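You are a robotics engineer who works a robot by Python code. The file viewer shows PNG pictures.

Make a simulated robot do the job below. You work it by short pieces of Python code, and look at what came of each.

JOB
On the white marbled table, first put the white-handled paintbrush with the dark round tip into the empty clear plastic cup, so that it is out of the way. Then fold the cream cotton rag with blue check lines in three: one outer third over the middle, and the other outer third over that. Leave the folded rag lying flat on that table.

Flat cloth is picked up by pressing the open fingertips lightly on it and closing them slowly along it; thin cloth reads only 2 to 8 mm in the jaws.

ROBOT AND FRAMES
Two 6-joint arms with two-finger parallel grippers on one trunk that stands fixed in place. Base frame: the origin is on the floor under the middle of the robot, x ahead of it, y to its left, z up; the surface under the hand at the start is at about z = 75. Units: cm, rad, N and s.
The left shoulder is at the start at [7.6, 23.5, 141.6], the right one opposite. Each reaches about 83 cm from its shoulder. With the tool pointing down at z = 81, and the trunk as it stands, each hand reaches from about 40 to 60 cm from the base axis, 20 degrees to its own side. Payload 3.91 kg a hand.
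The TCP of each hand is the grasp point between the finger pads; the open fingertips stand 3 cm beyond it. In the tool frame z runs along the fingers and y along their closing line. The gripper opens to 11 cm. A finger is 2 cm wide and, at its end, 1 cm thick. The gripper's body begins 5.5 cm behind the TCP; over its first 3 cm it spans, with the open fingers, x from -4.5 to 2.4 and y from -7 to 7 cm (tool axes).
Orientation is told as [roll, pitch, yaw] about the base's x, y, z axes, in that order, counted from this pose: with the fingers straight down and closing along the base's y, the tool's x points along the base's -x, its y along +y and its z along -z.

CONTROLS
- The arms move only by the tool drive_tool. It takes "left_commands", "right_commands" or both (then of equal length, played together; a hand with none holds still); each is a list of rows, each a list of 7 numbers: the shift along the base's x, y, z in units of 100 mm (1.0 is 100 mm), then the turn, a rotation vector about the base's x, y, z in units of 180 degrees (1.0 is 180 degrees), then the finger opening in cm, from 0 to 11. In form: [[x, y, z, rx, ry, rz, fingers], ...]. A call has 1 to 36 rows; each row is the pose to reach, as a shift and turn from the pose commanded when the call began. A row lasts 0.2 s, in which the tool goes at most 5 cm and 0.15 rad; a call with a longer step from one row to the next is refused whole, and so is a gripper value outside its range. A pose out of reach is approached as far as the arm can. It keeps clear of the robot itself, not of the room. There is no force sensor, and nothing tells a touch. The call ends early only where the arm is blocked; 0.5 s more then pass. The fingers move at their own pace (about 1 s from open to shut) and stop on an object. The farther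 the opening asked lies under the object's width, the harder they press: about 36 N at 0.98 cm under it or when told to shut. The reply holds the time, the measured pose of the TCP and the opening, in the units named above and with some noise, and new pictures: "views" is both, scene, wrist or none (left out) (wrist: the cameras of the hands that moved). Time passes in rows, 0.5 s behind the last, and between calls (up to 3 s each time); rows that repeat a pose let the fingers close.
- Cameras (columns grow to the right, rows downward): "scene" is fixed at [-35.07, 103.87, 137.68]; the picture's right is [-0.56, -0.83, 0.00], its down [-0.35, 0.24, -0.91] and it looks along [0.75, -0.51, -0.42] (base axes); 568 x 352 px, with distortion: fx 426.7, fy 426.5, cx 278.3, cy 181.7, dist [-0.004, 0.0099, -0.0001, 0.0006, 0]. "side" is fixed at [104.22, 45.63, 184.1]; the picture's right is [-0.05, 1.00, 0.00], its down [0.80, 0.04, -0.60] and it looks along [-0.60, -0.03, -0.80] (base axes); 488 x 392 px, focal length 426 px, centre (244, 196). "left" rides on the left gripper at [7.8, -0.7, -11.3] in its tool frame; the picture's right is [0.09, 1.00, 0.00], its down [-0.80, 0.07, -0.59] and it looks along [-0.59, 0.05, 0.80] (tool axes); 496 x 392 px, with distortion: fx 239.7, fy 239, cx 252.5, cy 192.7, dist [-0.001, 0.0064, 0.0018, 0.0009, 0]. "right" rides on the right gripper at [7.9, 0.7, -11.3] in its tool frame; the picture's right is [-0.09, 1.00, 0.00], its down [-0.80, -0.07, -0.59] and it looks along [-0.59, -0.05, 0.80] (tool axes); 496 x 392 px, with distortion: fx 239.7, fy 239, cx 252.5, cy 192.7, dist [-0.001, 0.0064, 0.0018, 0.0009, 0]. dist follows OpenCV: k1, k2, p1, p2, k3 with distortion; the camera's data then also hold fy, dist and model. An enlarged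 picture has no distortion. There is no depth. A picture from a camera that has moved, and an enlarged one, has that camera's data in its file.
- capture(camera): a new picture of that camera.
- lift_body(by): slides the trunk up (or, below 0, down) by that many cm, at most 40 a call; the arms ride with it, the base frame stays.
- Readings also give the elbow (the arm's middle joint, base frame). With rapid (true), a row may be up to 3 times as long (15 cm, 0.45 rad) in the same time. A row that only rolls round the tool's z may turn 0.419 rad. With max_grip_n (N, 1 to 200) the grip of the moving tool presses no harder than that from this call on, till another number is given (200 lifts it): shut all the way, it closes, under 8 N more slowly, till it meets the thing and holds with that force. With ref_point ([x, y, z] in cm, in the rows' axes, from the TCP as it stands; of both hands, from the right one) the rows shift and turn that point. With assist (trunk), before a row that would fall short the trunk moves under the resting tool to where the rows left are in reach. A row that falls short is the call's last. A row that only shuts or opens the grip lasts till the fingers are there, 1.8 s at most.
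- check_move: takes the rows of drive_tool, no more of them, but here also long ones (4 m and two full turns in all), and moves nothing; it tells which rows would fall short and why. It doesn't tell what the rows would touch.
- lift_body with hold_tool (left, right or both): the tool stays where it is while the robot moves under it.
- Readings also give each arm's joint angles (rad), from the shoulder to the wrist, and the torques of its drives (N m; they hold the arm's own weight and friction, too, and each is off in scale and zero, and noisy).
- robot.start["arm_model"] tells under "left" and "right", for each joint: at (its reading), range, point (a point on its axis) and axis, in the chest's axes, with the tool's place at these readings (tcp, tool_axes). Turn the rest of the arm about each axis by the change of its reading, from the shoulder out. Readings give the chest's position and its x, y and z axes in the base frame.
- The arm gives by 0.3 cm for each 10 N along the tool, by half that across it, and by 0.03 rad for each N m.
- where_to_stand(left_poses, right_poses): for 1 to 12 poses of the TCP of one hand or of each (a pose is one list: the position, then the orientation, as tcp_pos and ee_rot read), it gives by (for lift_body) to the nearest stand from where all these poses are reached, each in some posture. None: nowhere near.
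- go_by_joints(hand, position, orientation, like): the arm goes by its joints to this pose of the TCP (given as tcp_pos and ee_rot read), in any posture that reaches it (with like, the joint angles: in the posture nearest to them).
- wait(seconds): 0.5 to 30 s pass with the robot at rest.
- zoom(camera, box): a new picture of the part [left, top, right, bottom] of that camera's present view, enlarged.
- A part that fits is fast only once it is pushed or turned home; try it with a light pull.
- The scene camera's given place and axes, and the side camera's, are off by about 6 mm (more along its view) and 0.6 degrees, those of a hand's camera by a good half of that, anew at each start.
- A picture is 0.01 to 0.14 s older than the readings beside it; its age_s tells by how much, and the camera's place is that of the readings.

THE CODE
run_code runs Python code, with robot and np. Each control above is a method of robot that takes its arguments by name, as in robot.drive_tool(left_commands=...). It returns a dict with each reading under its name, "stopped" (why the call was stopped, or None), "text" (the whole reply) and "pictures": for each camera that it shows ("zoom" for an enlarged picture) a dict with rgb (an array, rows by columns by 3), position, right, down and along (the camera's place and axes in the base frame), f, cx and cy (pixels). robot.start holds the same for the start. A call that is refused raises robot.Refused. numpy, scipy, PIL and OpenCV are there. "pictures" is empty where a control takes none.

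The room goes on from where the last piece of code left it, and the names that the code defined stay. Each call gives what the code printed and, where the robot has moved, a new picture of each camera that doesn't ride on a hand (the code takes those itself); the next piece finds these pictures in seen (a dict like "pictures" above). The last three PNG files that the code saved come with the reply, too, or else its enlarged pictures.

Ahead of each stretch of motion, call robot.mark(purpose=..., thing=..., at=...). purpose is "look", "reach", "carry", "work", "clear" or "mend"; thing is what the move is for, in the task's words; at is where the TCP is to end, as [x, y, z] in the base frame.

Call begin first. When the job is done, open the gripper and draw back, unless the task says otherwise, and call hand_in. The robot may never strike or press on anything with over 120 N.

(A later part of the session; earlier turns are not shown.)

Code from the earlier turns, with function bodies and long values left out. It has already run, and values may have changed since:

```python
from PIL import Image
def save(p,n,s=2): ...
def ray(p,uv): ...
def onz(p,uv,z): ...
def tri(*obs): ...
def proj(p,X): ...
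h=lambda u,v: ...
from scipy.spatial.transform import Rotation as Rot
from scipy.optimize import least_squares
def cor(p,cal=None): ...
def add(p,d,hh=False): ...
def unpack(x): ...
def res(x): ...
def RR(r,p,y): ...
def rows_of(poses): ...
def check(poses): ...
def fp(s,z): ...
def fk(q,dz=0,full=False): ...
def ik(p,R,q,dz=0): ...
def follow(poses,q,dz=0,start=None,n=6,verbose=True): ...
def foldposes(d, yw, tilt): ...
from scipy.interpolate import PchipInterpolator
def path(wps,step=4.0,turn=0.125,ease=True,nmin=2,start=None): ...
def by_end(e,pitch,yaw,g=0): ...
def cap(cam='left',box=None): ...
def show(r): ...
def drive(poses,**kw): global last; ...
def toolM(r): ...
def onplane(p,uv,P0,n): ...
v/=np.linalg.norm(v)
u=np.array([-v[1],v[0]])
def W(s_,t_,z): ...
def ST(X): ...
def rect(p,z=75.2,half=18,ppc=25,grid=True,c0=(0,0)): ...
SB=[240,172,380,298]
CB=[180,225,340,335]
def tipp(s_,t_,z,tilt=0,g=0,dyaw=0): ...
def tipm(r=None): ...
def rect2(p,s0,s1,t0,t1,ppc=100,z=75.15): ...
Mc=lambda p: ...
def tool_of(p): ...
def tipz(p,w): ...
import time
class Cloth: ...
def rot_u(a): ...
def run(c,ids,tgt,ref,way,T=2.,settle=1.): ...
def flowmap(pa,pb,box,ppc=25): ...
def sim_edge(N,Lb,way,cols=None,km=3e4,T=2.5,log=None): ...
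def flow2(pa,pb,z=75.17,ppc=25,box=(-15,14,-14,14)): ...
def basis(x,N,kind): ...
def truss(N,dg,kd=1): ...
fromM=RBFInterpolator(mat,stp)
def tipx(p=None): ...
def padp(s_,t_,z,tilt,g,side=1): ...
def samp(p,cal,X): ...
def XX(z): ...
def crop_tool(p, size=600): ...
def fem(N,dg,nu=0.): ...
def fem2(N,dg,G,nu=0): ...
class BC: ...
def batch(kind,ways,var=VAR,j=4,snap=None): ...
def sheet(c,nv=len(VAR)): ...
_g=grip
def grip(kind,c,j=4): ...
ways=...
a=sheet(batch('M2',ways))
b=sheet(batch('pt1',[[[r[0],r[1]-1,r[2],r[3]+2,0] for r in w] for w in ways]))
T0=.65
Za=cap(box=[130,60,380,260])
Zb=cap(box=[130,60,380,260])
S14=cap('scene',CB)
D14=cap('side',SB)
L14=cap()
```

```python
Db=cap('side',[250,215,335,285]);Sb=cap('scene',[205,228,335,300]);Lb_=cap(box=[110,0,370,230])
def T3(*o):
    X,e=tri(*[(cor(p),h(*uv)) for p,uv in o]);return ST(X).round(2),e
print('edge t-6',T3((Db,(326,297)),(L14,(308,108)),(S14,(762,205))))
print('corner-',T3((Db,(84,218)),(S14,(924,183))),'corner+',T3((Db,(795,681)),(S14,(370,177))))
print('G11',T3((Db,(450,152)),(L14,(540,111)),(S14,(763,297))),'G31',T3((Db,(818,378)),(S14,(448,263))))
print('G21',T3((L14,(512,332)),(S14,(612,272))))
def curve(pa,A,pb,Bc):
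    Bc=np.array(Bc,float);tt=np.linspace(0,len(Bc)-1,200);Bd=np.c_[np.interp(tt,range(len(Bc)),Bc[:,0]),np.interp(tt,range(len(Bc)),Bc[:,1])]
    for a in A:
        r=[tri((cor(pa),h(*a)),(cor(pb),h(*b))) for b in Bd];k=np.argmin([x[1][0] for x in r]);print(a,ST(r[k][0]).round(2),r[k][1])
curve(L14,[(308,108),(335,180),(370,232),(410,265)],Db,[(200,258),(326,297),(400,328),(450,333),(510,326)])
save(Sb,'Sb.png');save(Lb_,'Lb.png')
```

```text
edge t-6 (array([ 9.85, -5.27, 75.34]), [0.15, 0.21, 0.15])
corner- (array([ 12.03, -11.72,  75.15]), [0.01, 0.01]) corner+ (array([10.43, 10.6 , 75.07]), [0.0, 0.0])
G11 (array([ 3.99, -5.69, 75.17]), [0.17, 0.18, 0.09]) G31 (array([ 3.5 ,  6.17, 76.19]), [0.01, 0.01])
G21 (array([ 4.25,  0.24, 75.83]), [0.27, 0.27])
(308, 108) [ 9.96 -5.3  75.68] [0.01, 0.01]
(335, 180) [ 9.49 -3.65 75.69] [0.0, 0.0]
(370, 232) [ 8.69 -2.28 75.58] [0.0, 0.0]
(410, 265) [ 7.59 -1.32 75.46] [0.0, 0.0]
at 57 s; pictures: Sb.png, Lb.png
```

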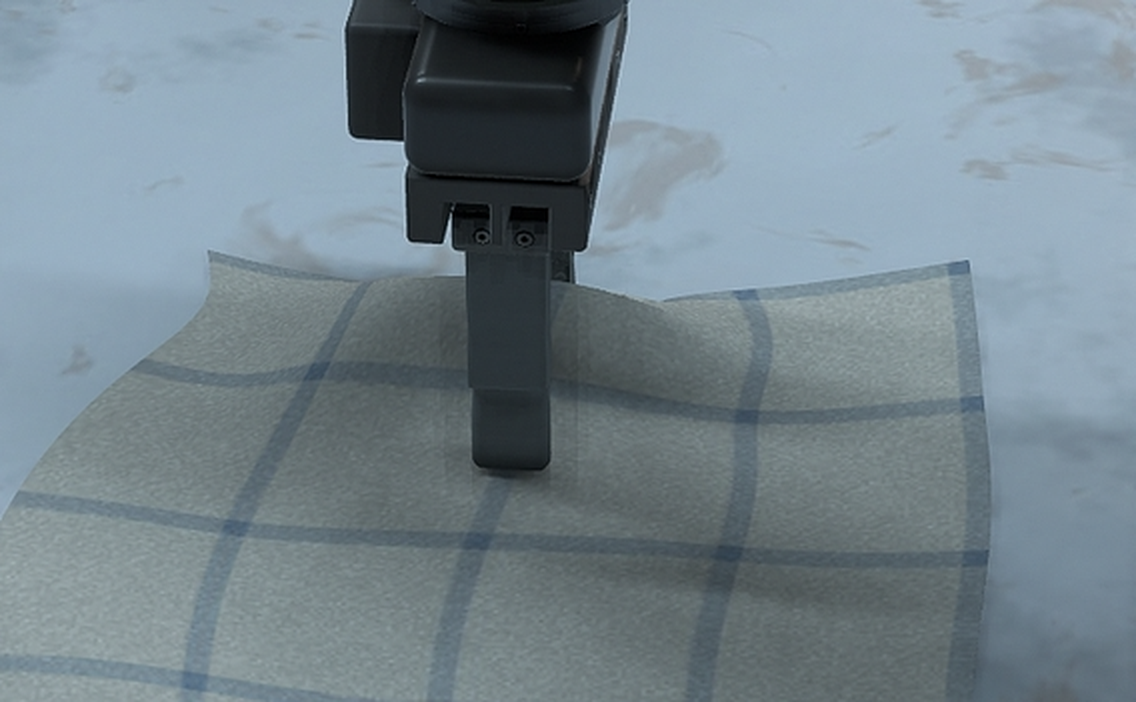

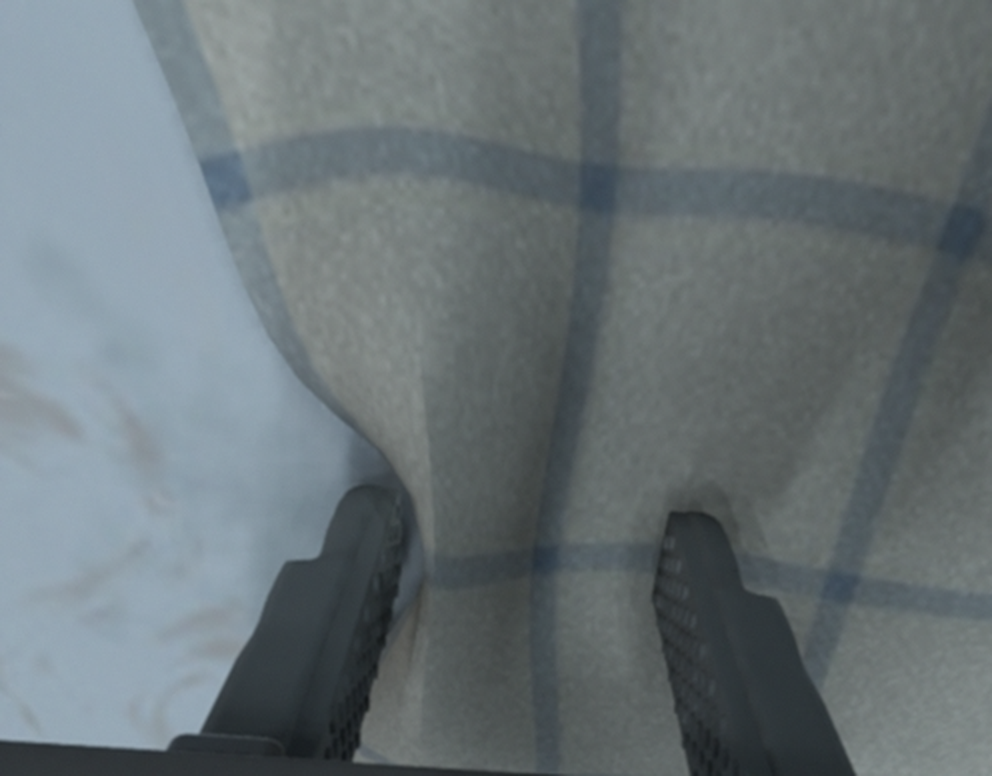

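```python
VAR2=[dict(dg=dg,kc=kc,Lb=Lb,mu=mu) for dg in 'ABX' for kc,Lb,mu in[(8e3,.6,.5),(1.6e4,.6,.8),(1.2e4,1.4,.6),(2.5e4,1.0,.5)]]
c=BC(VAR2);I=c.I;ids=[I(8,4),I(5,4)];x0=c.x0[ids];c.x[I(7,4),2]+=.4
for k in range(1200):
    f=min(1,(k+1)/1000);p=x0+np.array([[-3.4,0,0],[1.9,0,0]])*f
    if k==200:c.v[[I(7,3),I(7,4),I(7,5)],2]+=30
    c.step((ids,p[:,:,None]))
print('seen: corner- d(s,t)=(+0.9,+1.0), corner+ (-0.7,-2.1), far edge +1.8; z of row 2 at t=-6,0,6: 0,0.6,1.0')
for b,v_ in enumerate(VAR2):
    d=c.x[:,:,b]-c.x0;print(v_,d[I(8,0),:2].round(1),d[I(8,8),:2].round(1),d[I(0,4),0].round(1),'row1 z',c.x[I(7,0):I(8,0),2,b].round(1),'row2',c.x[I(6,0):I(7,0),2,b].round(1))
```

```text
seen: corner- d(s,t)=(+0.9,+1.0), corner+ (-0.7,-2.1), far edge +1.8; z of row 2 at t=-6,0,6: 0,0.6,1.0
{'dg': 'A', 'kc': 8000.0, 'Lb': 0.6, 'mu': 0.5} [0.1 0.8] [ 0.2 -0.8] 1.2 row1 z [ 0.  0. -0.  0.  0. -0.  0.  0.  0.] row2 [ 0.  0. -0.  0.  0.  0.  0.  0.  0.]
{'dg': 'A', 'kc': 16000.0, 'Lb': 0.6, 'mu': 0.8} [0.2 0.7] [ 0.2 -0.5] 1.0 row1 z [ 0.   0.   1.7  2.6  2.9  2.6  2.   1.1 -0. ] row2 [ 0.   0.   0.   0.1 -0.   0.  -0.   0.   0. ]
{'dg': 'A', 'kc': 12000.0, 'Lb': 1.4, 'mu': 0.6} [0.2 0.7] [ 0.3 -0.6] 1.2 row1 z [ 0.  -0.   1.6  2.6  2.9  2.5  1.9  1.  -0. ] row2 [ 0.  0. -0.  0.  0. -0. -0. -0.  0.]
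{'dg': 'A', 'kc': 25000.0, 'Lb': 1.0, 'mu': 0.5} [0.8 1. ] [ 1.  -0.8] 1.4 row1 z [-0.   0.   1.7  2.7  3.   2.7  2.2  1.5  0.2] row2 [ 0.   0.  -0.   0.1  0.  -0.   0.   0.  -0. ]
{'dg': 'B', 'kc': 8000.0, 'Lb': 0.6, 'mu': 0.5} [0.2 0.8] [ 0.1 -0.8] 1.2 row1 z [ 0.  0.  0. -0. -0.  0. -0.  0.  0.] row2 [ 0.  0.  0.  0.  0.  0. -0.  0.  0.]
{'dg': 'B', 'kc': 16000.0, 'Lb': 0.6, 'mu': 0.8} [0.2 0.5] [ 0.2 -0.7] 1.0 row1 z [ 0.   1.1  2.   2.6  2.9  2.6  1.7 -0.   0. ] row2 [ 0.   0.  -0.  -0.   0.   0.1  0.   0.   0. ]
{'dg': 'B', 'kc': 12000.0, 'Lb': 1.4, 'mu': 0.6} [0.3 0.6] [ 0.2 -0.7] 1.2 row1 z [-0.   1.   1.9  2.5  2.9  2.6  1.6  0.   0. ] row2 [ 0. -0. -0. -0.  0.  0. -0.  0.  0.]
{'dg': 'B', 'kc': 25000.0, 'Lb': 1.0, 'mu': 0.5} [1.  0.8] [ 0.8 -1. ] 1.4 row1 z [ 0.2  1.5  2.2  2.7  3.   2.7  1.7  0.  -0. ] row2 [ 0.  -0.  -0.  -0.   0.   0.1 -0.  -0.   0. ]
{'dg': 'X', 'kc': 8000.0, 'Lb': 0.6, 'mu': 0.5} [0.4 0.8] [ 0.4 -0.8] 1.2 row1 z [ 0.  0.  0. -0. -0. -0. -0.  0.  0.] row2 [ 0.  0.  0.  0.  0.  0. -0.  0.  0.]
{'dg': 'X', 'kc': 16000.0, 'Lb': 0.6, 'mu': 0.8} [0.5 0.6] [ 0.5 -0.6] 1.1 row1 z [0.  1.3 2.1 2.7 3.  2.7 2.1 1.3 0. ] row2 [ 0.  0.  0.  0.  0.  0. -0. -0. -0.]
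{'dg': 'X', 'kc': 12000.0, 'Lb': 1.4, 'mu': 0.6} [0.7 0.7] [ 0.7 -0.7] 1.3 row1 z [ 0.   1.1  2.   2.6  2.9  2.6  2.   1.1 -0. ] row2 [-0.  0.  0. -0.  0. -0.  0. -0.  0.]
{'dg': 'X', 'kc': 25000.0, 'Lb': 1.0, 'mu': 0.5} [1.2 0.9] [ 1.2 -0.9] 1.4 row1 z [0.  1.3 2.2 2.8 3.1 2.8 2.2 1.3 0. ] row2 [0. 0. 0. 0. 0. 0. 0. 0. 0.]
at 57 s; pictures: none, as the robot has not moved
```

```python
# observed marks now and in the flat start picture, in rag coordinates
Sf=cap('scene',CB);Df=cap('side',SB)
print('G41',T3((Df,(643,571)),(Sf,(319,258))),'G42',T3((Df,(752,510)),(Sf,(228,355))),'G01',T3((Df,(237,295)),(Sf,(934,286))),'G02',T3((Df,(323,213)),(Sf,(941,399))))
print('G32',T3((Df,(650,427)),(Sf,(389,378))),'B',T3((Df,(886,334)),(Sf,(144,605))),'E3',T3((Db,(668,502)),(Sf,(487,198))))
rs=np.random.RandomState(0)
VR=[dict(dg=rs.choice(['A','B','X']),kc=float(np.exp(rs.uniform(np.log(1e4),np.log(6e4)))),Lb=rs.uniform(.5,2.2),mu=rs.uniform(.3,1.0)) for i in range(300)]
c=BC(VR);I=c.I;ids=[I(8,4),I(5,4)];x0=c.x0[ids]
for k in range(1500):
    f=min(1,(k+1)/1300);p=x0+np.array([[-3.4,0,0],[1.9,0,0]])*f
    if k%100==0 and k<900:c.v[I(6,0):I(8,0),2]+=(rs.rand(18,c.B)**3*25).astype('f')
    c.step((ids,p[:,:,None]))
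d=c.x-c.x0[:,:,None]
err=((d[I(8,0),0]-.9)**2+(d[I(8,0),1]-1)**2+(d[I(8,8),0]+.7)**2+(d[I(8,8),1]+2.1)**2+(d[I(0,4),0]-1.8)**2+(d[I(6,6),2]-1)**2+d[I(6,2),2]**2+(d[I(8,2),0]+.7)**2)
for b in np.argsort(err)[:14]: print({k:(round(x,2) if k!='dg' else str(x)) for k,x in VR[b].items()},err[b].round(2),d[I(8,0),:2,b].round(1),d[I(8,8),:2,b].round(1),c.x[I(7,0):I(8,0),2,b].round(1),c.x[I(6,0):I(7,0),2,b].round(1))
```

```text
G41 (array([ 4.56, 11.51, 75.26]), [0.09, 0.09]) G42 (array([-1.53, 13.53, 75.24]), [0.05, 0.05]) G01 (array([  5.17, -12.21,  75.2 ]), [0.02, 0.02]) G02 (array([ -1.59, -12.35,  75.22]), [0.16, 0.16])
G32 (array([-2.18,  7.41, 75.17]), [0.01, 0.01]) B (array([-14.31,  13.07,  75.24]), [0.01, 0.01]) E3 (array([ 8.72,  5.41, 75.6 ]), [0.12, 0.12])
{'dg': 'B', 'kc': 11468.81, 'Lb': 1.68, 'mu': 0.47} 4.31 [0.6 0.7] [ 0.3 -0.8] [-0.   1.   1.8  2.5  2.9  2.6  1.6  0.   0. ] [-0.  0.  0.  0.  0.  0.  0.  0.  0.]
{'dg': 'B', 'kc': 13075.84, 'Lb': 0.88, 'mu': 0.57} 4.41 [0.4 0.7] [ 0.2 -0.7] [ 0.   1.1  1.9  2.6  2.9  2.6  1.7  0.  -0. ] [ 0. -0. -0. -0.  0.  0.  0.  0. -0.]
{'dg': 'B', 'kc': 16444.16, 'Lb': 0.72, 'mu': 0.57} 4.51 [0.6 0.7] [ 0.4 -0.8] [ 0.   1.3  2.1  2.6  3.   2.6  1.7 -0.  -0. ] [-0.  0.  0. -0.  0.  0.  0.  0.  0.]
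{'dg': 'B', 'kc': 11344.63, 'Lb': 1.22, 'mu': 0.57} 4.56 [0.3 0.7] [ 0.2 -0.7] [-0.   0.9  1.8  2.5  2.9  2.6  1.6 -0.  -0. ] [ 0. -0.  0.  0.  0.  0.  0.  0. -0.]
{'dg': 'B', 'kc': 15508.19, 'Lb': 0.87, 'mu': 0.42} 4.59 [1.  0.8] [ 0.7 -0.9] [ 0.   1.3  2.1  2.6  3.   2.6  1.7 -0.  -0. ] [ 0.  0. -0. -0. -0.  0. -0. -0.  0.]
{'dg': 'B', 'kc': 17012.4, 'Lb': 2.19, 'mu': 0.47} 4.66 [1.  0.8] [ 0.6 -0.9] [ 0.   1.   1.9  2.5  3.   2.6  1.6 -0.   0. ] [ 0.   0.   0.   0.  -0.   0.1  0.  -0.   0. ]
{'dg': 'B', 'kc': 20836.7, 'Lb': 1.13, 'mu': 0.66} 4.68 [0.6 0.6] [ 0.5 -0.8] [ 0.1  1.3  2.1  2.7  3.   2.6  1.7 -0.   0. ] [ 0.  -0.   0.   0.   0.   0.1 -0.   0.  -0. ]
{'dg': 'B', 'kc': 11049.8, 'Lb': 1.27, 'mu': 0.31} 4.74 [1.1 1. ] [ 0.7 -0.9] [ 0.   1.   1.9  2.5  3.   2.6  1.6 -0.   0. ] [ 0. -0. -0.  0. -0.  0. -0.  0.  0.]
{'dg': 'B', 'kc': 24157.9, 'Lb': 1.72, 'mu': 0.64} 4.75 [0.7 0.7] [ 0.6 -0.8] [ 0.1  1.4  2.1  2.7  3.   2.6  1.7  0.  -0. ] [-0.  -0.  -0.   0.   0.   0.1  0.   0.  -0. ]
{'dg': 'B', 'kc': 16114.22, 'Lb': 1.87, 'mu': 0.41} 4.76 [1.1 0.9] [ 0.7 -0.9] [-0.   1.1  1.9  2.6  3.   2.6  1.6 -0.   0. ] [-0.  -0.   0.   0.  -0.   0.1  0.   0.   0. ]
{'dg': 'B', 'kc': 13938.92, 'Lb': 2.19, 'mu': 0.39} 4.77 [1.1 0.9] [ 0.6 -0.9] [ 0.   0.9  1.8  2.5  2.9  2.6  1.6 -0.  -0. ] [-0.   0.  -0.  -0.   0.   0.1 -0.   0.  -0. ]
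{'dg': 'B', 'kc': 22937.8, 'Lb': 0.95, 'mu': 0.7} 4.84 [0.5 0.6] [ 0.5 -0.8] [ 0.2  1.4  2.2  2.7  3.   2.6  1.7 -0.   0. ] [ 0.   0.   0.  -0.  -0.   0.1  0.  -0.   0. ]
{'dg': 'B', 'kc': 24036.59, 'Lb': 0.91, 'mu': 0.71} 4.89 [0.5 0.6] [ 0.5 -0.8] [ 0.3  1.5  2.2  2.7  3.   2.7  1.7 -0.  -0. ] [ 0.  -0.   0.   0.   0.   0.1  0.   0.   0. ]
{'dg': 'B', 'kc': 22024.44, 'Lb': 1.66, 'mu': 0.75} 4.9 [0.4 0.6] [ 0.4 -0.8] [ 0.1  1.3  2.1  2.6  3.   2.6  1.7  0.  -0. ] [ 0.   0.  -0.   0.   0.   0.1  0.   0.  -0. ]
at 57 s; pictures: 138_zoom.png, 139_zoom.png
```

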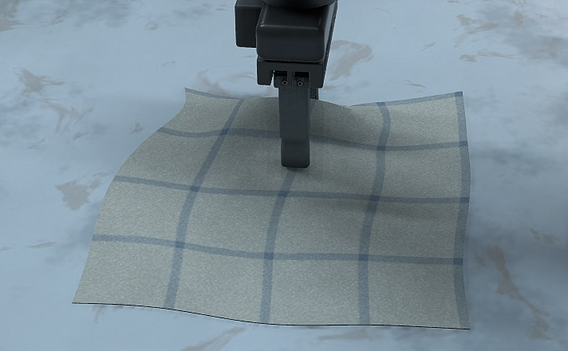

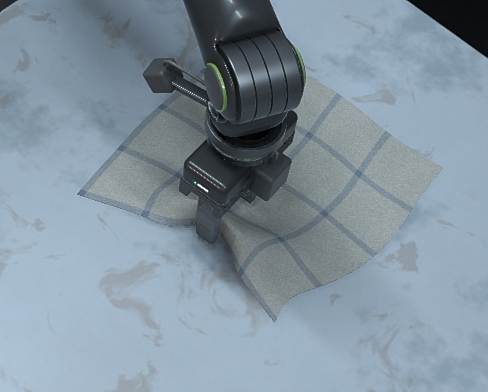

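```python
def ideal(c,hinge):
    X=c.x0[:,:2].copy();sh=-13+hinge*c.h;m=X[:,0]>sh;X[m,0]=2*sh-X[m,0];return X
def score(c,hinges=(5,5.33)):
    best=None
    for hg in hinges:
        Y=ideal(c,hg);Y=Y-Y.mean(0);X=c.x[:,:2]-c.x[:,:2].mean(0)
        a=np.arctan2((Y[:,0,None]*X[:,1]-Y[:,1,None]*X[:,0]).sum(0),(Y[:,0,None]*X[:,0]+Y[:,1,None]*X[:,1]).sum(0))
        Yr=np.stack([Y[:,0,None]*np.cos(a)-Y[:,1,None]*np.sin(a),Y[:,0,None]*np.sin(a)+Y[:,1,None]*np.cos(a)],1)
        e=np.sqrt((((X-Yr)**2).sum(1)+c.x[:,2]**2).mean(0));best=e if best is None else np.minimum(best,e)
    return best
def plate_run(P,var,j,T=2.4,tent=0,keep=False):
    """P: (n,K,5) waypoints of the held hem point: s,t,z,plate angle (deg, 0 flat, 180 flipped),yaw"""
    nv=len(var);c=BC([v_ for p in P for v_ in var]);I=c.I;e,r1=I(8,j),I(7,j);nb=[I(8,k) for k in(j-1,j+1) if 0<=k<9];t0=-13+j*c.h
    if tent:
        x0=c.x0[nb]
        for k in range(500):
            f=(k+1)/500
            if k in(100,150):c.v[e,2]+=40;c.v[r1,2]+=20
            c.step((nb,(x0+np.array([[0,1,0],[0,-1,0]])*tent*f)[:,:,None]))
        for k in range(150):c.step()
        c.tent=c.x.copy()
    xs=c.x[e].copy();K=P.shape[1];n=int(T/.002)
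    Y=PchipInterpolator(np.linspace(0,1,K+1),np.concatenate([np.tile([12.2,t0,2.4,45,0],(len(P),1,1)),P],1),axis=1)(np.arange(1,n+1)/n).transpose(1,2,0).repeat(nv,-1).astype('f')
    def hold(y,w=1.):
        a=np.radians(y[3]);ps=np.radians(y[4]);nrm=np.stack([-np.sin(a)*np.cos(ps),-np.sin(a)*np.sin(ps),np.cos(a)]);dr=np.stack([np.cos(a)*np.cos(ps),np.cos(a)*np.sin(ps),np.sin(a)])
        for k,g in[(r1,1.)]+[(k,.15) for k in nb]: c.v[k]-=w*nrm*(g*6e4*.002*((c.x[k]-y[:3])*nrm).sum(0)*.3)
        c.step(([e],y[None,:3]))
    for k in range(200):
        f=(k+1)/200;y=Y[0].copy();y[:3]=xs+(y[:3]-xs)*f;hold(y,f)
    for y in Y: hold(y)
    for k in range(100):hold(y)
    c.held=c.x.copy()
    for k in range(300):c.step()
    return c
VB=[dict(dg='B',kc=kc,Lb=Lb,mu=mu) for kc,Lb,mu in[(1.1e4,.7,.5),(1.7e4,1.2,.6),(2.5e4,.8,.8),(1.3e4,1.8,.5)]]+[dict(dg='X',kc=1.5e4,Lb=.9,mu=.6)]
def cem(j,var,iters=6,pop=40,seed=0,mean=None,sd=None,tent=0,T=2.4):
    rs=np.random.RandomState(seed);t0=-13+j*3.25
    m=np.array([[8.5,t0,7.5,80,0],[2.5,t0,9.5,125,0],[-3.5,t0,6.5,135,0],[-6,t0,2.8,135,0]],float) if mean is None else mean
    s_=np.tile([2.2,2.2,1.8,20,12],(4,1)).astype(float) if sd is None else sd;s_[-1]*=[.5,.5,.3,.3,.5]
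    for it in range(iters):
        P=m+s_*rs.randn(pop,4,5);P[0]=m;P[...,3]=np.clip(P[...,3],45,140);P[...,2]=np.maximum(P[...,2],2.2)
        sc=score(plate_run(P,var,j,tent=tent,T=T)).reshape(pop,-1);o=np.argsort(sc.mean(1))[:8]
        if it in(0,iters-1):print(j,it,'mean path',sc[0].round(1),'best',sc[o[0]].round(1))
        m=P[o].mean(0);s_=.4*s_+.6*P[o].std(0)
    return m
t0_=time.time();BEST={}
for j in(4,6): BEST[j]=cem(j,VB,iters=4);print(BEST[j].round(1),time.time()-t0_)
```

```text
4 0 mean path [2.8 2.8 2.5 2.6 0.1] best [2.3 2.2 2.6 2.5 0.2]
4 3 mean path [2.7 2.8 2.  2.8 0.1] best [2.5 2.3 1.1 2.4 0.1]
[[  6.3   0.9   7.5  64.4  -9.7]
 [ -1.2  -0.2   8.7 126.    5.9]
 [ -3.    0.1   4.9 123.6  -1.2]
 [ -6.6   0.3   2.8 134.3  -1.2]] 26.82194685935974
6 0 mean path [1.6 1.2 1.3 1.2 1.3] best [1.7 0.5 1.2 1.2 0.2]
6 3 mean path [1.5 0.6 0.7 1.2 0.1] best [0.7 0.7 0.9 0.7 0.1]
[[  8.2   7.2   7.8  65.9   4.6]
 [  1.7   7.1   9.4 119.2   1.4]
 [ -5.8   6.5   5.7 118.   -1.4]
 [ -6.9   7.9   2.6 130.8  -4.2]] 55.99484300613403
at 57 s; pictures: none, as the robot has not moved
```

```python
VA=VB+[dict(dg='A',kc=1.5e4,Lb=.9,mu=.6)]
rows=[]
for j,tent in[(6,0),(6,1.5),(7,0),(5,0)]:
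    P=BEST[6].copy();P[:,1]+=(j-6)*3.25
    c=plate_run(P[None],VA,j,tent=tent);print(j,tent,score(c).round(1));r=sheet(c,len(VA))
    if tent:
        x=c.x;c.x=c.tent;rows.append(sheet(c,len(VA)));print(c.tent[c.I(8,j),2]);c.x=x
    rows.append(r)
Image.fromarray(np.vstack(rows)).save('sim2.png')
```

```text
6 0 [0.6 1.2 0.9 0.1 0.1 3.3]
6 1.5 [0.7 0.8 1.7 0.6 0.1 3.3]
[-0.     0.    -0.     0.    -0.     1.868]
7 0 [0.6 0.5 0.9 0.5 2.1 3.2]
5 0 [2.1 1.  1.3 1.1 0.1 2.9]
at 57 s; pictures: sim2.png
```

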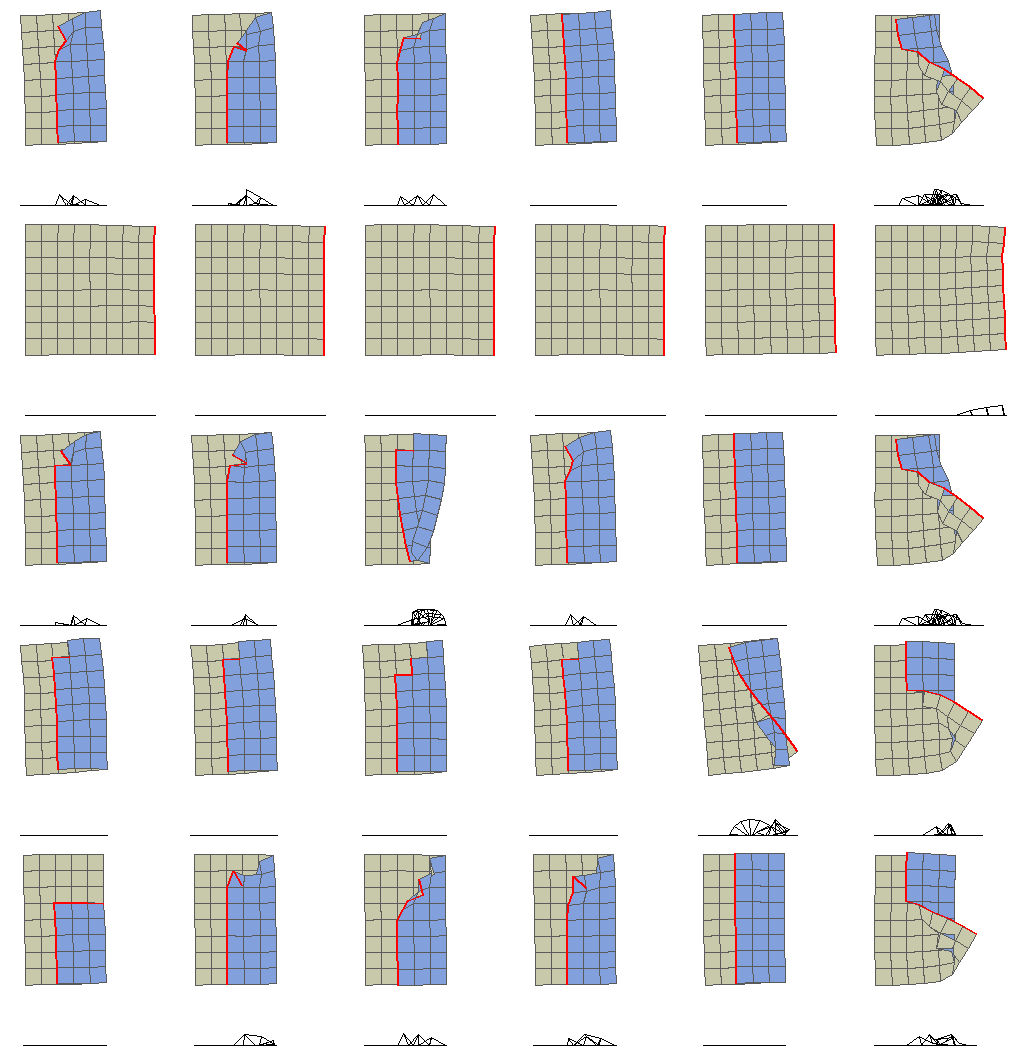

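View /workdir/runs/start0/sim2.png

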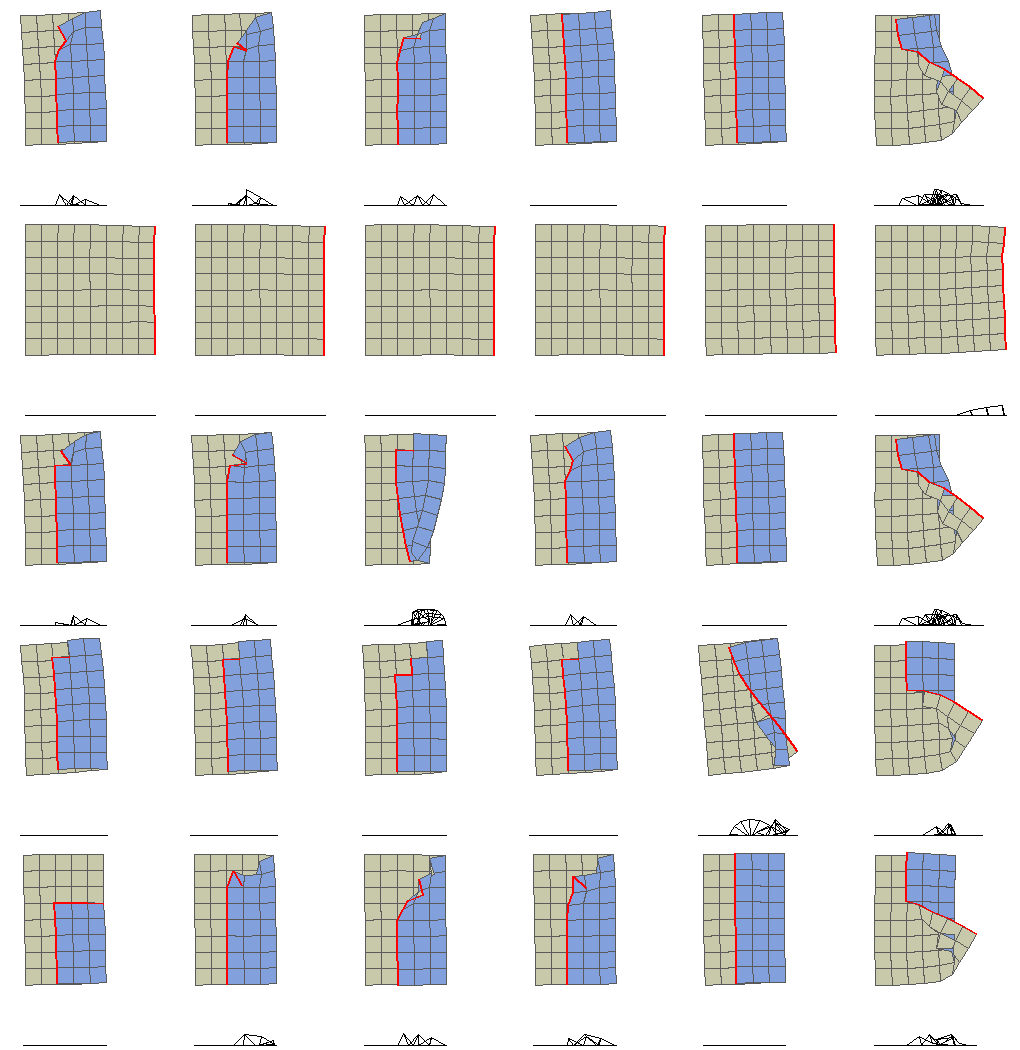

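```python
Za_=cap(box=[160,40,300,150]);Zb_=cap(box=[170,140,280,228]);Dc=cap('side',[290,235,335,283])
def enh(p,n):
    g=p['rgb'].astype('f');g=np.clip((g-np.percentile(g,3))/(np.percentile(g,90)-np.percentile(g,3))*255,0,255).astype('uint8');save({'rgb':g},n)
enh(Za_,'e1.png');enh(Zb_,'e2.png');enh(Dc,'e3.png')
```

```text
at 57 s; pictures: e1.png, e2.png, e3.png
```

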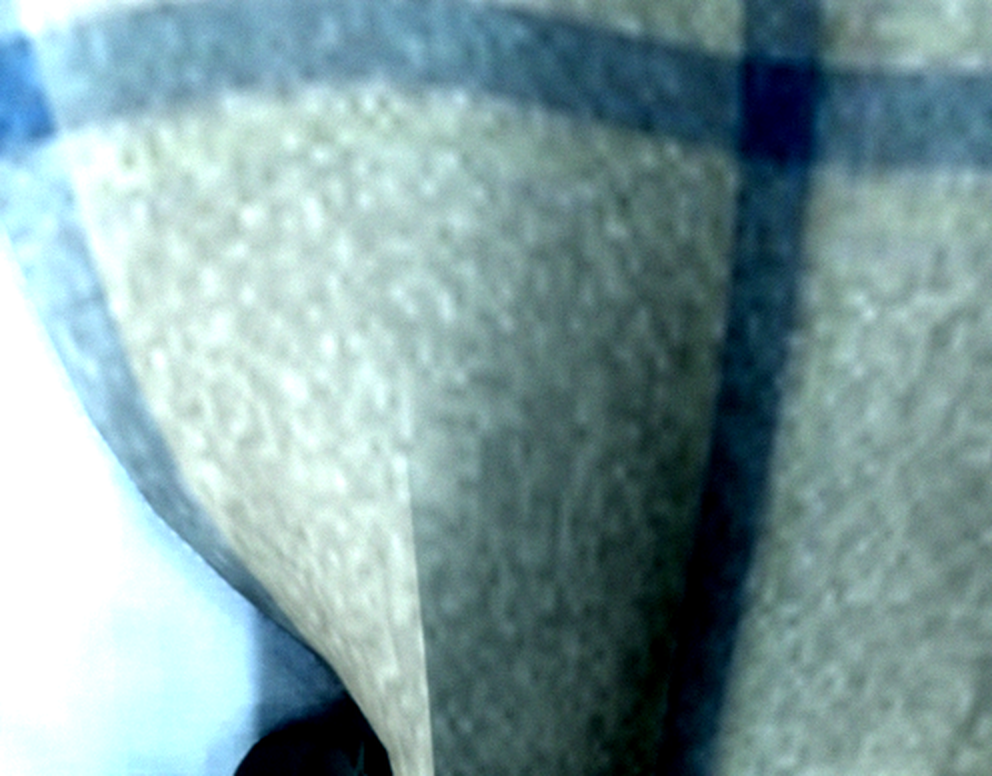

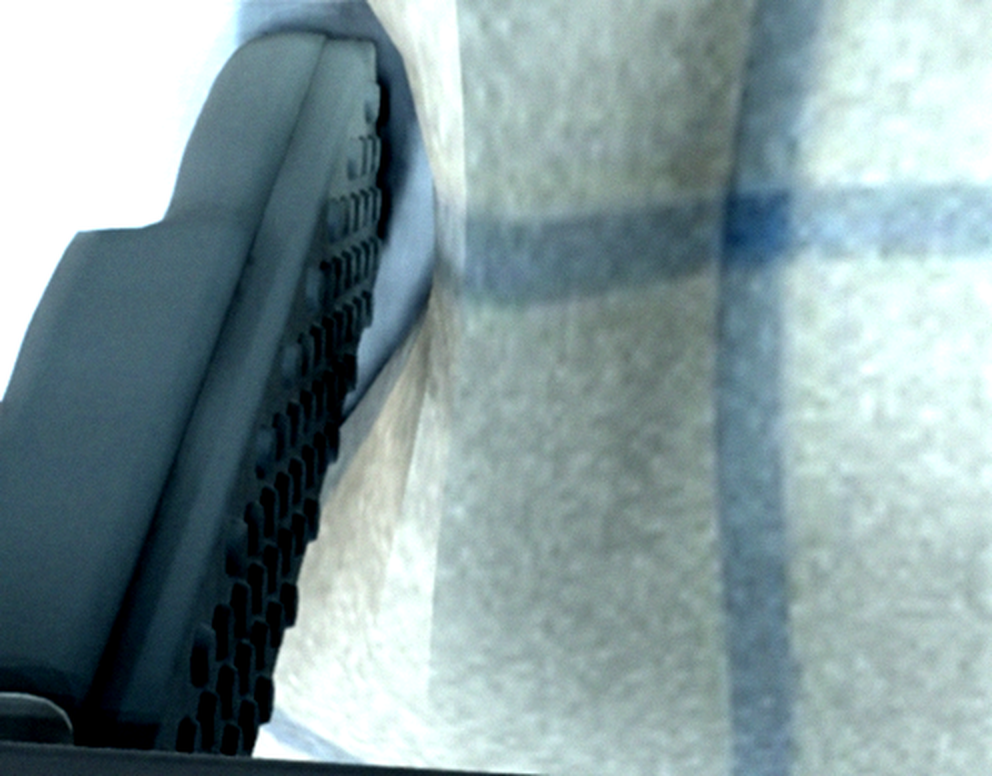

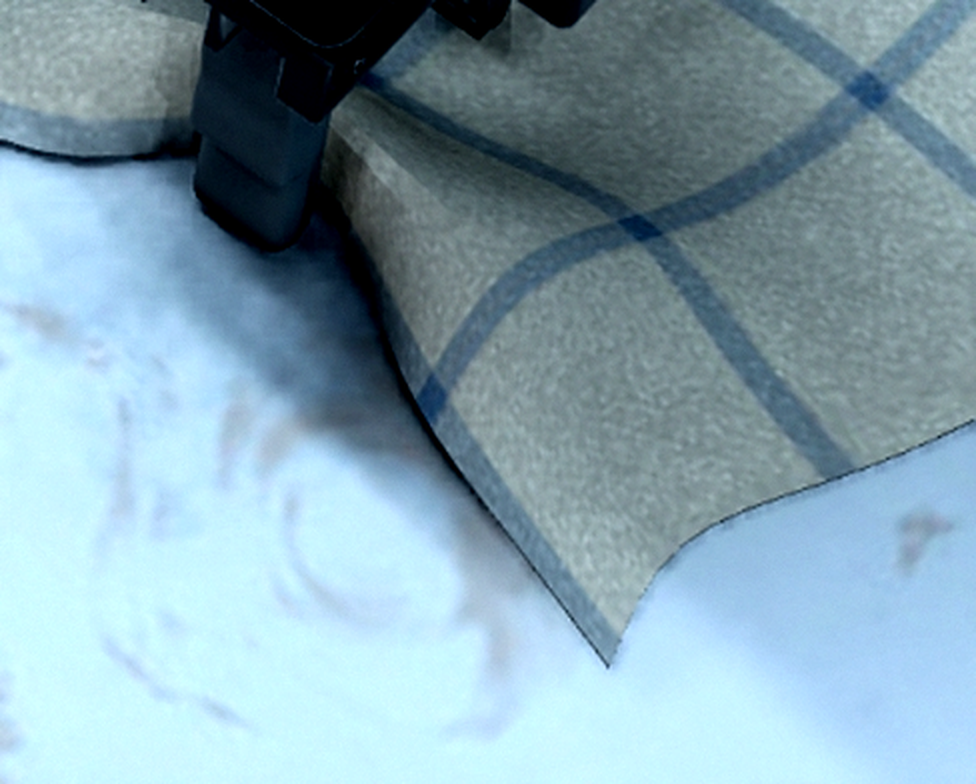

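```python
CUR=[(D14,'a',1,[(154,388),(290,435),(340,451),(385,450),(447,481),(482,555),(550,643)]),
(D14,'b',1,[(550,643),(562,614),(578,598),(643,571),(700,545),(752,510),(827,420),(886,334)]),
(D14,'b',0,[(154,388),(237,295),(280,250),(323,213)]),
(D14,'b',.7625,[(485,546),(503,513),(522,494),(562,479),(610,463),(650,427),(719,348)]),
(D14,'a',.7375,[(243,297),(354,352),(457,423),(510,455),(562,479),(637,571)]),
(D14,'b',.2625,[(291,428),(305,385),(330,366),(354,352)]),
(D14,'a',.4875,[(328,215),(405,258),(570,373),(650,427),(748,510)]),(D14,'a',.2375,[(618,269),(719,348),(820,418)]),
(Sb,'a',1,[(208,251),(290,271),(360,281),(665,299),(750,288),(968,261)]),
(Sb,'b',1,[(208,251),(210,290),(195,318),(140,365),(70,435),(18,497)]),
(Sb,'b',.7625,[(368,283),(345,320),(316,372),(280,440),(237,528),(198,683)]),
(Sb,'a',.7375,[(148,368),(220,379),(316,372),(370,370),(460,380),(560,391),(660,408),(747,417),(972,404)]),
(Sb,'b',.2625,[(745,295),(760,325),(762,360),(747,417),(729,553)]),
(Sb,'a',.4875,[(237,528),(478,542),(729,553),(975,557)]),(Sb,'b',0,[(968,261),(984,404),(990,500),(988,557)]),
(Sb,'b',.5125,[(558,290),(553,320),(500,485),(478,542),(445,690)]),
(L14,'a',1,[(266,0),(308,108),(335,180),(370,232),(410,265)]),
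(L14,'b',.2625,[(318,106),(370,94),(420,89),(480,98),(540,111),(650,117),(760,136),(860,163),(972,174)]),
(L14,'a',.7375,[(541,10),(540,111),(530,220),(512,332),(508,400),(511,455)]),
(L14,'b',.5125,[(442,340),(475,338),(512,332),(575,331),(686,349),(870,364)]),
(L14,'a',.4875,[(808,10),(760,136),(686,349)])]
def rayST(p,uv):
    o,d=ray(cor(p),uv);return ST(o)-[0,0,75.2],np.array([d[:2]@v,d[:2]@u,d[2]])
def fitsheet(CUR,Xi,kind,N=9,iters=8):
    gm=np.stack(np.meshgrid(np.linspace(0,1,N),np.linspace(0,1,N),indexing='ij'),-1).reshape(-1,2);X0=fromM(gm).reshape(N,N,2)
    l1=np.linalg.norm(X0[1:]-X0[:-1],axis=-1);l2=np.linalg.norm(X0[:,1:]-X0[:,:-1],axis=-1);X=Xi(gm,X0.reshape(-1,2)).reshape(N,N,3);tt=np.linspace(0,1,300)
    for it in range(iters):
        Bs=[];Os=[];Ms=[]
        for p,axn,val,pl in CUR:
            a,b=(tt*0+val,tt) if axn=='a' else (tt,tt*0+val);B=np.einsum('ni,nj->nij',basis(a,N,kind),basis(b,N,kind)).reshape(300,-1);Q=B@X.reshape(-1,3)
            for uv in pl:
                o,d=rayST(p,h(*uv));M=np.eye(3)-np.outer(d,d);k=np.argmin(np.linalg.norm((Q-o)@M,axis=1));tg=M@(Q[min(k+1,299)]-Q[max(k-1,0)]);tg/=np.linalg.norm(tg)
                Bs.append(B[k]);Os.append(o);Ms.append(M-(.9*np.outer(tg,tg) if 0<k<299 else 0))
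        Bs,Os,Ms=map(np.array,(Bs,Os,Ms))
        def f(x):
            Y=x.reshape(N,N,3);e1=np.linalg.norm(Y[1:]-Y[:-1],axis=-1)-l1;e2=np.linalg.norm(Y[:,1:]-Y[:,:-1],axis=-1)-l2
            w=lambda e:np.where(e>0,e/.1,e/.25).ravel()
            return np.r_[np.einsum('nij,nj->ni',Ms,Bs@x.reshape(-1,3)-Os).ravel()/.1,w(e1),w(e2),np.minimum(Y[...,2],0).ravel()/.03,Y[:N//2+1,:,2].ravel()/.05,Y[...,2].ravel()/3,np.diff(Y[...,:2]-X0,2,axis=0).ravel()/2,np.diff(Y[...,:2]-X0,2,axis=1).ravel()/2]
        s_=least_squares(f,X.ravel(),max_nfev=6);X=s_.x.reshape(N,N,3)
    return X,X0,s_.cost
def Xi(gm,X0):
    a,b=gm.T;w=np.exp(-((b-.52)/.2)**2);return np.c_[X0[:,0]-1-np.clip((a-.75)*4,0,1)*(1+3.5*w),X0[:,1]*(1-.1*a**3),2.4*np.exp(-((a-.87)/.07)**2)*np.exp(-((b-.6)/.4)**2)]
np.set_printoptions(precision=1,linewidth=170)
for N,kind in[(9,'bs'),(9,'cr'),(8,'bs'),(10,'bs')]:
    X,X0,cst=fitsheet(CUR,Xi,kind,N);print(N,kind,cst)
    if N==9:
        st_=lambda f:(100*(np.linalg.norm(f(X),axis=-1)/np.linalg.norm(f(X0),axis=-1)-1)).T[::-1].round(0)
        print(np.c_[X[5:,:,2].T[::-1],X[5:,:,0].T[::-1]]);print(np.c_[st_(lambda X:X[1:,1:]-X[:-1,:-1])[:,4:],np.full(8,99),st_(lambda X:X[1:,:-1]-X[:-1,1:])[:,4:]])
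np.set_printoptions(precision=3)
```

```text
9 bs 73.43461679388412
[[-0.  -0.  -0.  -0.   2.   5.   7.6 10.4]
 [-0.  -0.   2.3  0.5  1.1  3.9  6.2  8.9]
 [-0.   1.6  1.9  0.   1.3  3.8  6.7  9.1]
 [-0.   0.1  3.2  0.5  1.6  4.8  5.6  6.9]
 [-0.   0.5  3.3  0.2  1.6  4.8  6.5  6.5]
 [-0.  -0.   2.   0.3  1.3  4.3  6.7  9.2]
 [-0.  -0.   1.2  0.   1.4  4.4  7.2 10. ]
 [-0.  -0.  -0.  -0.   1.7  5.   8.2 11.3]
 [-0.  -0.  -0.  -0.   2.1  5.5  8.8 12. ]]
[[ -0. -10. -19.  13.  99.  -9.   1.  -1. -50.]
 [-12. -33. -29. -14.  99.   3.  11.  10.   9.]
 [ -7. -23. -34.  18.  99.   4.   5. -11. -42.]
 [ -3.  -1. -21.  -7.  99.   1.  -3.  13.  -5.]
 [  1.   7.   0. -27.  99.  -6. -13.  -2.  -2.]
 [ -4.   0. -11.   3.  99.  -4.  -8.   7.  -5.]
 [ -2.  -3. -18.  -0.  99.  -4.  -3.   6.  -5.]
 [ -2.   1.  -9.  11.  99.  -1.  -3.   3. -11.]]
9 cr 56.92615843476184
[[-0.  -0.   0.  -0.   1.9  4.9  7.6 10.5]
 [-0.  -0.   2.6  0.6  1.6  4.5  6.5  8.8]
 [-0.   1.1  2.2  0.1  1.2  3.9  6.7  8.9]
 [-0.   0.7  3.5  0.5  1.3  4.4  6.   7.2]
 [ 0.5  0.6  3.3  0.2  1.4  4.5  6.2  6.7]
 [ 1.5 -0.   2.2  0.2  1.5  4.3  6.6  8.9]
 [ 1.1 -0.   1.2  0.   1.4  4.4  7.2 10. ]
 [-0.   0.   0.9 -0.   1.7  5.   8.1 11.2]
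 [-0.  -0.  -0.  -0.   2.1  5.4  8.8 12. ]]
[[ -8. -18. -27.   8.  99.  -2.   5.  -2. -46.]
 [ -6. -18. -18. -15.  99.  -3.   1.   2.   6.]
 [ -8. -17. -25.  14.  99.   3.   4.   1. -34.]
 [-10.  -7. -11.  -2.  99.   2.  -5.   3.  -5.]
 [-11.  -2.  -5. -19.  99.   2. -10.  -1.   0.]
 [  4.   2. -10.  -8.  99.  -5.  -5.  -0.   1.]
 [ -1.  -5. -13.   1.  99.  -4.  -1.   6.  -4.]
 [ -2.   1.  -4.   7.  99.   0.  -2.   0.  -9.]]
8 bs 117.45945922019176
10 bs 60.75107942342966
at 57 s; pictures: none, as the robot has not moved
```

```python
def gripdef(kind,c):
    I=c.I;r=.7071
    if kind=='G3':
        o=np.array([11.4,11.4,0]);n=np.array([r,r,0]);e=np.array([r,-r,0])
        return [I(8,8),I(8,7),I(7,8),I(7,7)],np.array([o+.15*n,o+2.3*e+[0,0,2.28],o-2.3*e+[0,0,2.28],o-.15*n]),o
    if kind[:2]=='G1':
        j=int(kind[2]);t0=-13+3.25*j;return [I(8,j),I(7,j),I(6,j)],np.array([[9.9,t0,0],[9.75,t0,3.1],[9.6,t0,0]]),np.array([9.75,t0,0])
    if kind=='G2':
        return [I(8,6),I(8,7),I(8,8),I(7,7)],np.array([[13,9.6,0],[12.8,9.75,3.1],[13,9.9,0],[9.8,9.75,2]]),np.array([13,9.75,0])
def rigid_run(P,var,kind,T=2.4):
    """P (n,K,6): fingertip s,t,z and the hand's turn: about t (deg, + = folding way), about s, about z"""
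    nv=len(var);c=BC([v_ for p in P for v_ in var]);ids,tgt,ref=gripdef(kind,c);x0=c.x0[ids]
    for k in range(250):
        f=(k+1)/250;p=x0+(tgt-x0)*f;p[:,2]=tgt[:,2]*np.sqrt(1-(1-f)**2);c.step((ids,p[:,:,None]))
    K=P.shape[1];n=int(T/.002)
    Y=PchipInterpolator(np.linspace(0,1,K+1),np.concatenate([np.tile(np.r_[ref,0,0,0],(len(P),1,1)),P],1),axis=1)(np.arange(1,n+1)/n)
    Rm=Rot.from_euler('zyx',np.radians(np.stack([Y[...,5],-Y[...,3],Y[...,4]],-1)).reshape(-1,3)).as_matrix().reshape(len(P),n,3,3)
    Q=(np.einsum('pnij,kj->nkip',Rm,tgt-ref)+Y[...,:3].transpose(1,2,0)[:,None]).repeat(nv,-1).astype('f')
    for q in Q:c.step((ids,q))
    for k in range(100):c.step((ids,q))
    c.held=c.x.copy()
    for k in range(300):c.step()
    return c
def cem2(kind,var,m,iters=5,pop=40,seed=0,sd=(2,2,1.8,15,12,20),T=2.4):
    rs=np.random.RandomState(seed);m=np.array(m,float);s_=np.tile(sd,(len(m),1)).astype(float);s_[-1]*=[.6,.5,.3,.4,.6,.7]
    for it in range(iters):
        P=m+s_*rs.randn(pop,*m.shape);P[0]=m;P[...,3]=np.clip(P[...,3],-40,48);P[...,4]=np.clip(P[...,4],-40,40);P[...,2]=np.maximum(P[...,2],1.2)
        sc=score(rigid_run(P,var,kind,T)).reshape(pop,-1);o=np.argsort(sc.mean(1))[:8]
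        if it in(0,iters-1):print(kind,it,'mean path',sc[0].round(1),'best',sc[o[0]].round(1))
        m=P[o].mean(0);s_=.4*s_+.6*P[o].std(0)
    return m
t0_=time.time()
BEST['G3']=cem2('G3',VB,[[8,11.5,4.5,0,0,-20],[3,11.5,6.5,15,0,-45],[-1.5,11.5,4.5,35,0,-70],[-3.5,11.5,1.5,40,0,-85]],iters=4)
BEST['G18']=cem2('G18',VB,[[7,13,3,0,0,0],[3,13,4,15,0,0],[0,13,3,35,0,0],[-.5,13,1.5,40,0,0]],iters=4)
for k in('G3','G18'):print(BEST[k].round(1))
Image.fromarray(np.vstack([sheet(rigid_run(BEST[k][None],VA,k),len(VA)) for k in('G3','G18')])).save('sim3.png');print(time.time()-t0_)
```

```text
G3 0 mean path [1.7 2.9 3.8 1.8 3.9] best [1.6 1.6 1.6 1.6 1.5]
G3 3 mean path [1.2 1.5 1.5 1.2 1.2] best [1.3 1.3 1.5 0.6 0.8]
G18 0 mean path [2.5 2.5 2.5 2.6 2.4] best [2.3 2.2 2.1 2.3 2.2]
G18 3 mean path [2.2 2.2 2.2 2.2 2.1] best [2.1 2.  2.1 2.1 2. ]
[[ 10.   10.    3.8   6.8  -8.2 -23.2]
 [  2.1   7.5   6.5  21.6 -13.3 -56.6]
 [ -2.5   9.4   3.5  17.5 -20.7 -75. ]
 [ -4.1  12.7   1.5  42.6   2.9 -81.8]]
[[ 7.3 11.4  1.9 25.6  3.6 -8.2]
 [ 2.9 11.8  1.7 21.   2.5 -2.2]
 [-1.9 11.   3.  28.4 -8.2 -1.6]
 [-0.4 14.7  1.6 37.3 -6.6  0.8]]
51.08632755279541
at 57 s; pictures: sim3.png
```

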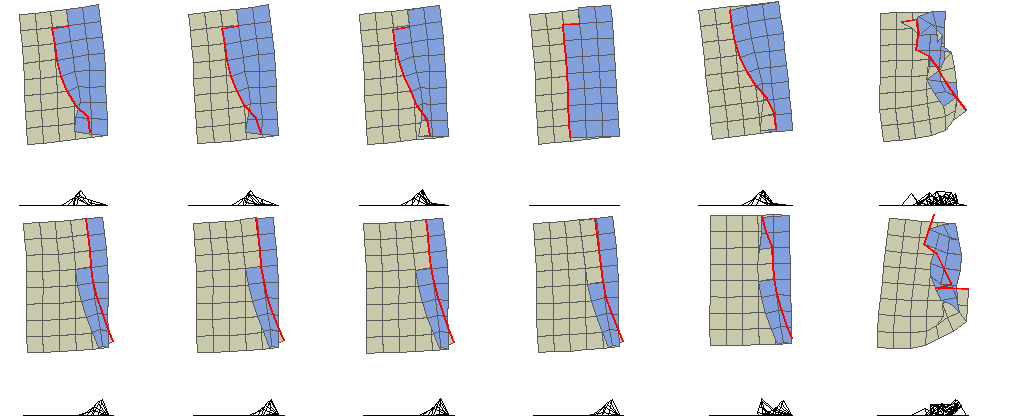

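```python
VT=[dict(dg='B',kc=kc,Lb=1.,mu=mu) for mu in(.3,.5,.8) for kc in(8e3,1.2e4,1.8e4,2.7e4,4e4)]
c=BC(VT);I=c.I;ids=[I(8,3),I(8,4)]
for k in range(1300):
    f=min(1,(k+1)/1200);c.step(([I(8,4)],(c.x0[[I(8,4)]]+np.array([[-3.1*f,0,0]]))[:,:,None]))
d=c.x-c.x0[:,:,None];print('seen: row5 -1.37, row0 -0.97, corners -1.5')
for b,v_ in enumerate(VT):print(v_,d[I(5,4),0,b].round(2),d[I(0,4),0,b].round(2),d[[I(8,0),I(8,8)],0,b].round(2),'diff5-0',(d[I(5,4),0,b]-d[I(0,4),0,b]).round(2))
```

```text
seen: row5 -1.37, row0 -0.97, corners -1.5
{'dg': 'B', 'kc': 8000.0, 'Lb': 1.0, 'mu': 0.3} -0.64 -0.0 [ 0.04 -0.02] diff5-0 -0.64
{'dg': 'B', 'kc': 12000.0, 'Lb': 1.0, 'mu': 0.3} -0.86 -0.2 [-0.   -0.41] diff5-0 -0.66
{'dg': 'B', 'kc': 18000.0, 'Lb': 1.0, 'mu': 0.3} -1.19 -0.66 [-0.25 -1.  ] diff5-0 -0.54
{'dg': 'B', 'kc': 27000.0, 'Lb': 1.0, 'mu': 0.3} -1.73 -1.36 [-0.92 -1.64] diff5-0 -0.37
{'dg': 'B', 'kc': 40000.0, 'Lb': 1.0, 'mu': 0.3} -2.26 -2.03 [-1.75 -2.16] diff5-0 -0.24
{'dg': 'B', 'kc': 8000.0, 'Lb': 1.0, 'mu': 0.5} -0.5 0.0 [0.04 0.01] diff5-0 -0.5
{'dg': 'B', 'kc': 12000.0, 'Lb': 1.0, 'mu': 0.5} -0.59 0.0 [ 0.06 -0.  ] diff5-0 -0.59
{'dg': 'B', 'kc': 18000.0, 'Lb': 1.0, 'mu': 0.5} -0.77 -0.1 [ 0.04 -0.17] diff5-0 -0.67
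{'dg': 'B', 'kc': 27000.0, 'Lb': 1.0, 'mu': 0.5} -1.09 -0.51 [-0.12 -0.75] diff5-0 -0.59
{'dg': 'B', 'kc': 40000.0, 'Lb': 1.0, 'mu': 0.5} -1.5 -1.05 [-0.53 -1.32] diff5-0 -0.45
{'dg': 'B', 'kc': 8000.0, 'Lb': 1.0, 'mu': 0.8} -0.37 0.0 [0.03 0.02] diff5-0 -0.37
{'dg': 'B', 'kc': 12000.0, 'Lb': 1.0, 'mu': 0.8} -0.46 0.0 [0.05 0.02] diff5-0 -0.46
{'dg': 'B', 'kc': 18000.0, 'Lb': 1.0, 'mu': 0.8} -0.56 0.0 [0.07 0.01] diff5-0 -0.56
{'dg': 'B', 'kc': 27000.0, 'Lb': 1.0, 'mu': 0.8} -0.73 -0.06 [ 0.07 -0.07] diff5-0 -0.68
{'dg': 'B', 'kc': 40000.0, 'Lb': 1.0, 'mu': 0.8} -1.03 -0.4 [-0.04 -0.5 ] diff5-0 -0.63
at 57 s; pictures: none, as the robot has not moved
```

```python
VB=[dict(dg='B',kc=kc,Lb=Lb,mu=mu) for kc,Lb,mu in[(2.5e4,.6,.3),(4e4,1.0,.5),(5e4,.7,.8),(3e4,1.6,.5),(1.8e4,.9,.6)]]+[dict(dg='X',kc=4e4,Lb=.9,mu=.5)]
VA=VB+[dict(dg='A',kc=4e4,Lb=.9,mu=.5)]
t0_=time.time()
m0=[[9.5,10.5,4,0,-5,-15],[5,9,7,15,-10,-40],[0,8.5,6.5,25,-15,-60],[-4.5,10,4.5,35,-10,-75],[-4.3,12,1.5,40,0,-82]]
BEST['G3']=cem2('G3',VB,m0,iters=9,pop=40,seed=1,sd=(1.8,1.8,1.6,12,10,15));print(BEST['G3'].round(1))
c=rigid_run(BEST['G3'][None],VA,'G3');print(score(c));a=sheet(c,len(VA));c.x=c.held
Image.fromarray(np.vstack([sheet(c,len(VA)),a])).save('sim4.png');print(time.time()-t0_)
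```

```text
G3 0 mean path [1.1 1.5 1.8 0.5 1.4 1.4] best [0.5 0.5 1.3 0.5 1.1 0. ]
G3 8 mean path [1.2 0.5 0.7 0.5 0.7 1.4] best [0.5 0.5 0.5 0.5 0.6 0. ]
[[  10.1   11.7    2.4    5.5  -16.6  -18.9]
 [   3.5    8.4    6.8    4.5  -20.7  -46.7]
 [   0.2    7.1    5.5   25.5  -25.   -73.8]
 [  -4.5    8.6    5.9   27.8  -19.4 -104.3]
 [  -4.6   13.9    1.9   34.2   -2.7  -77.8]]
[0.512 0.514 0.627 0.522 0.621 0.023 3.948]
69.09154605865479
at 57 s; pictures: sim4.png
```

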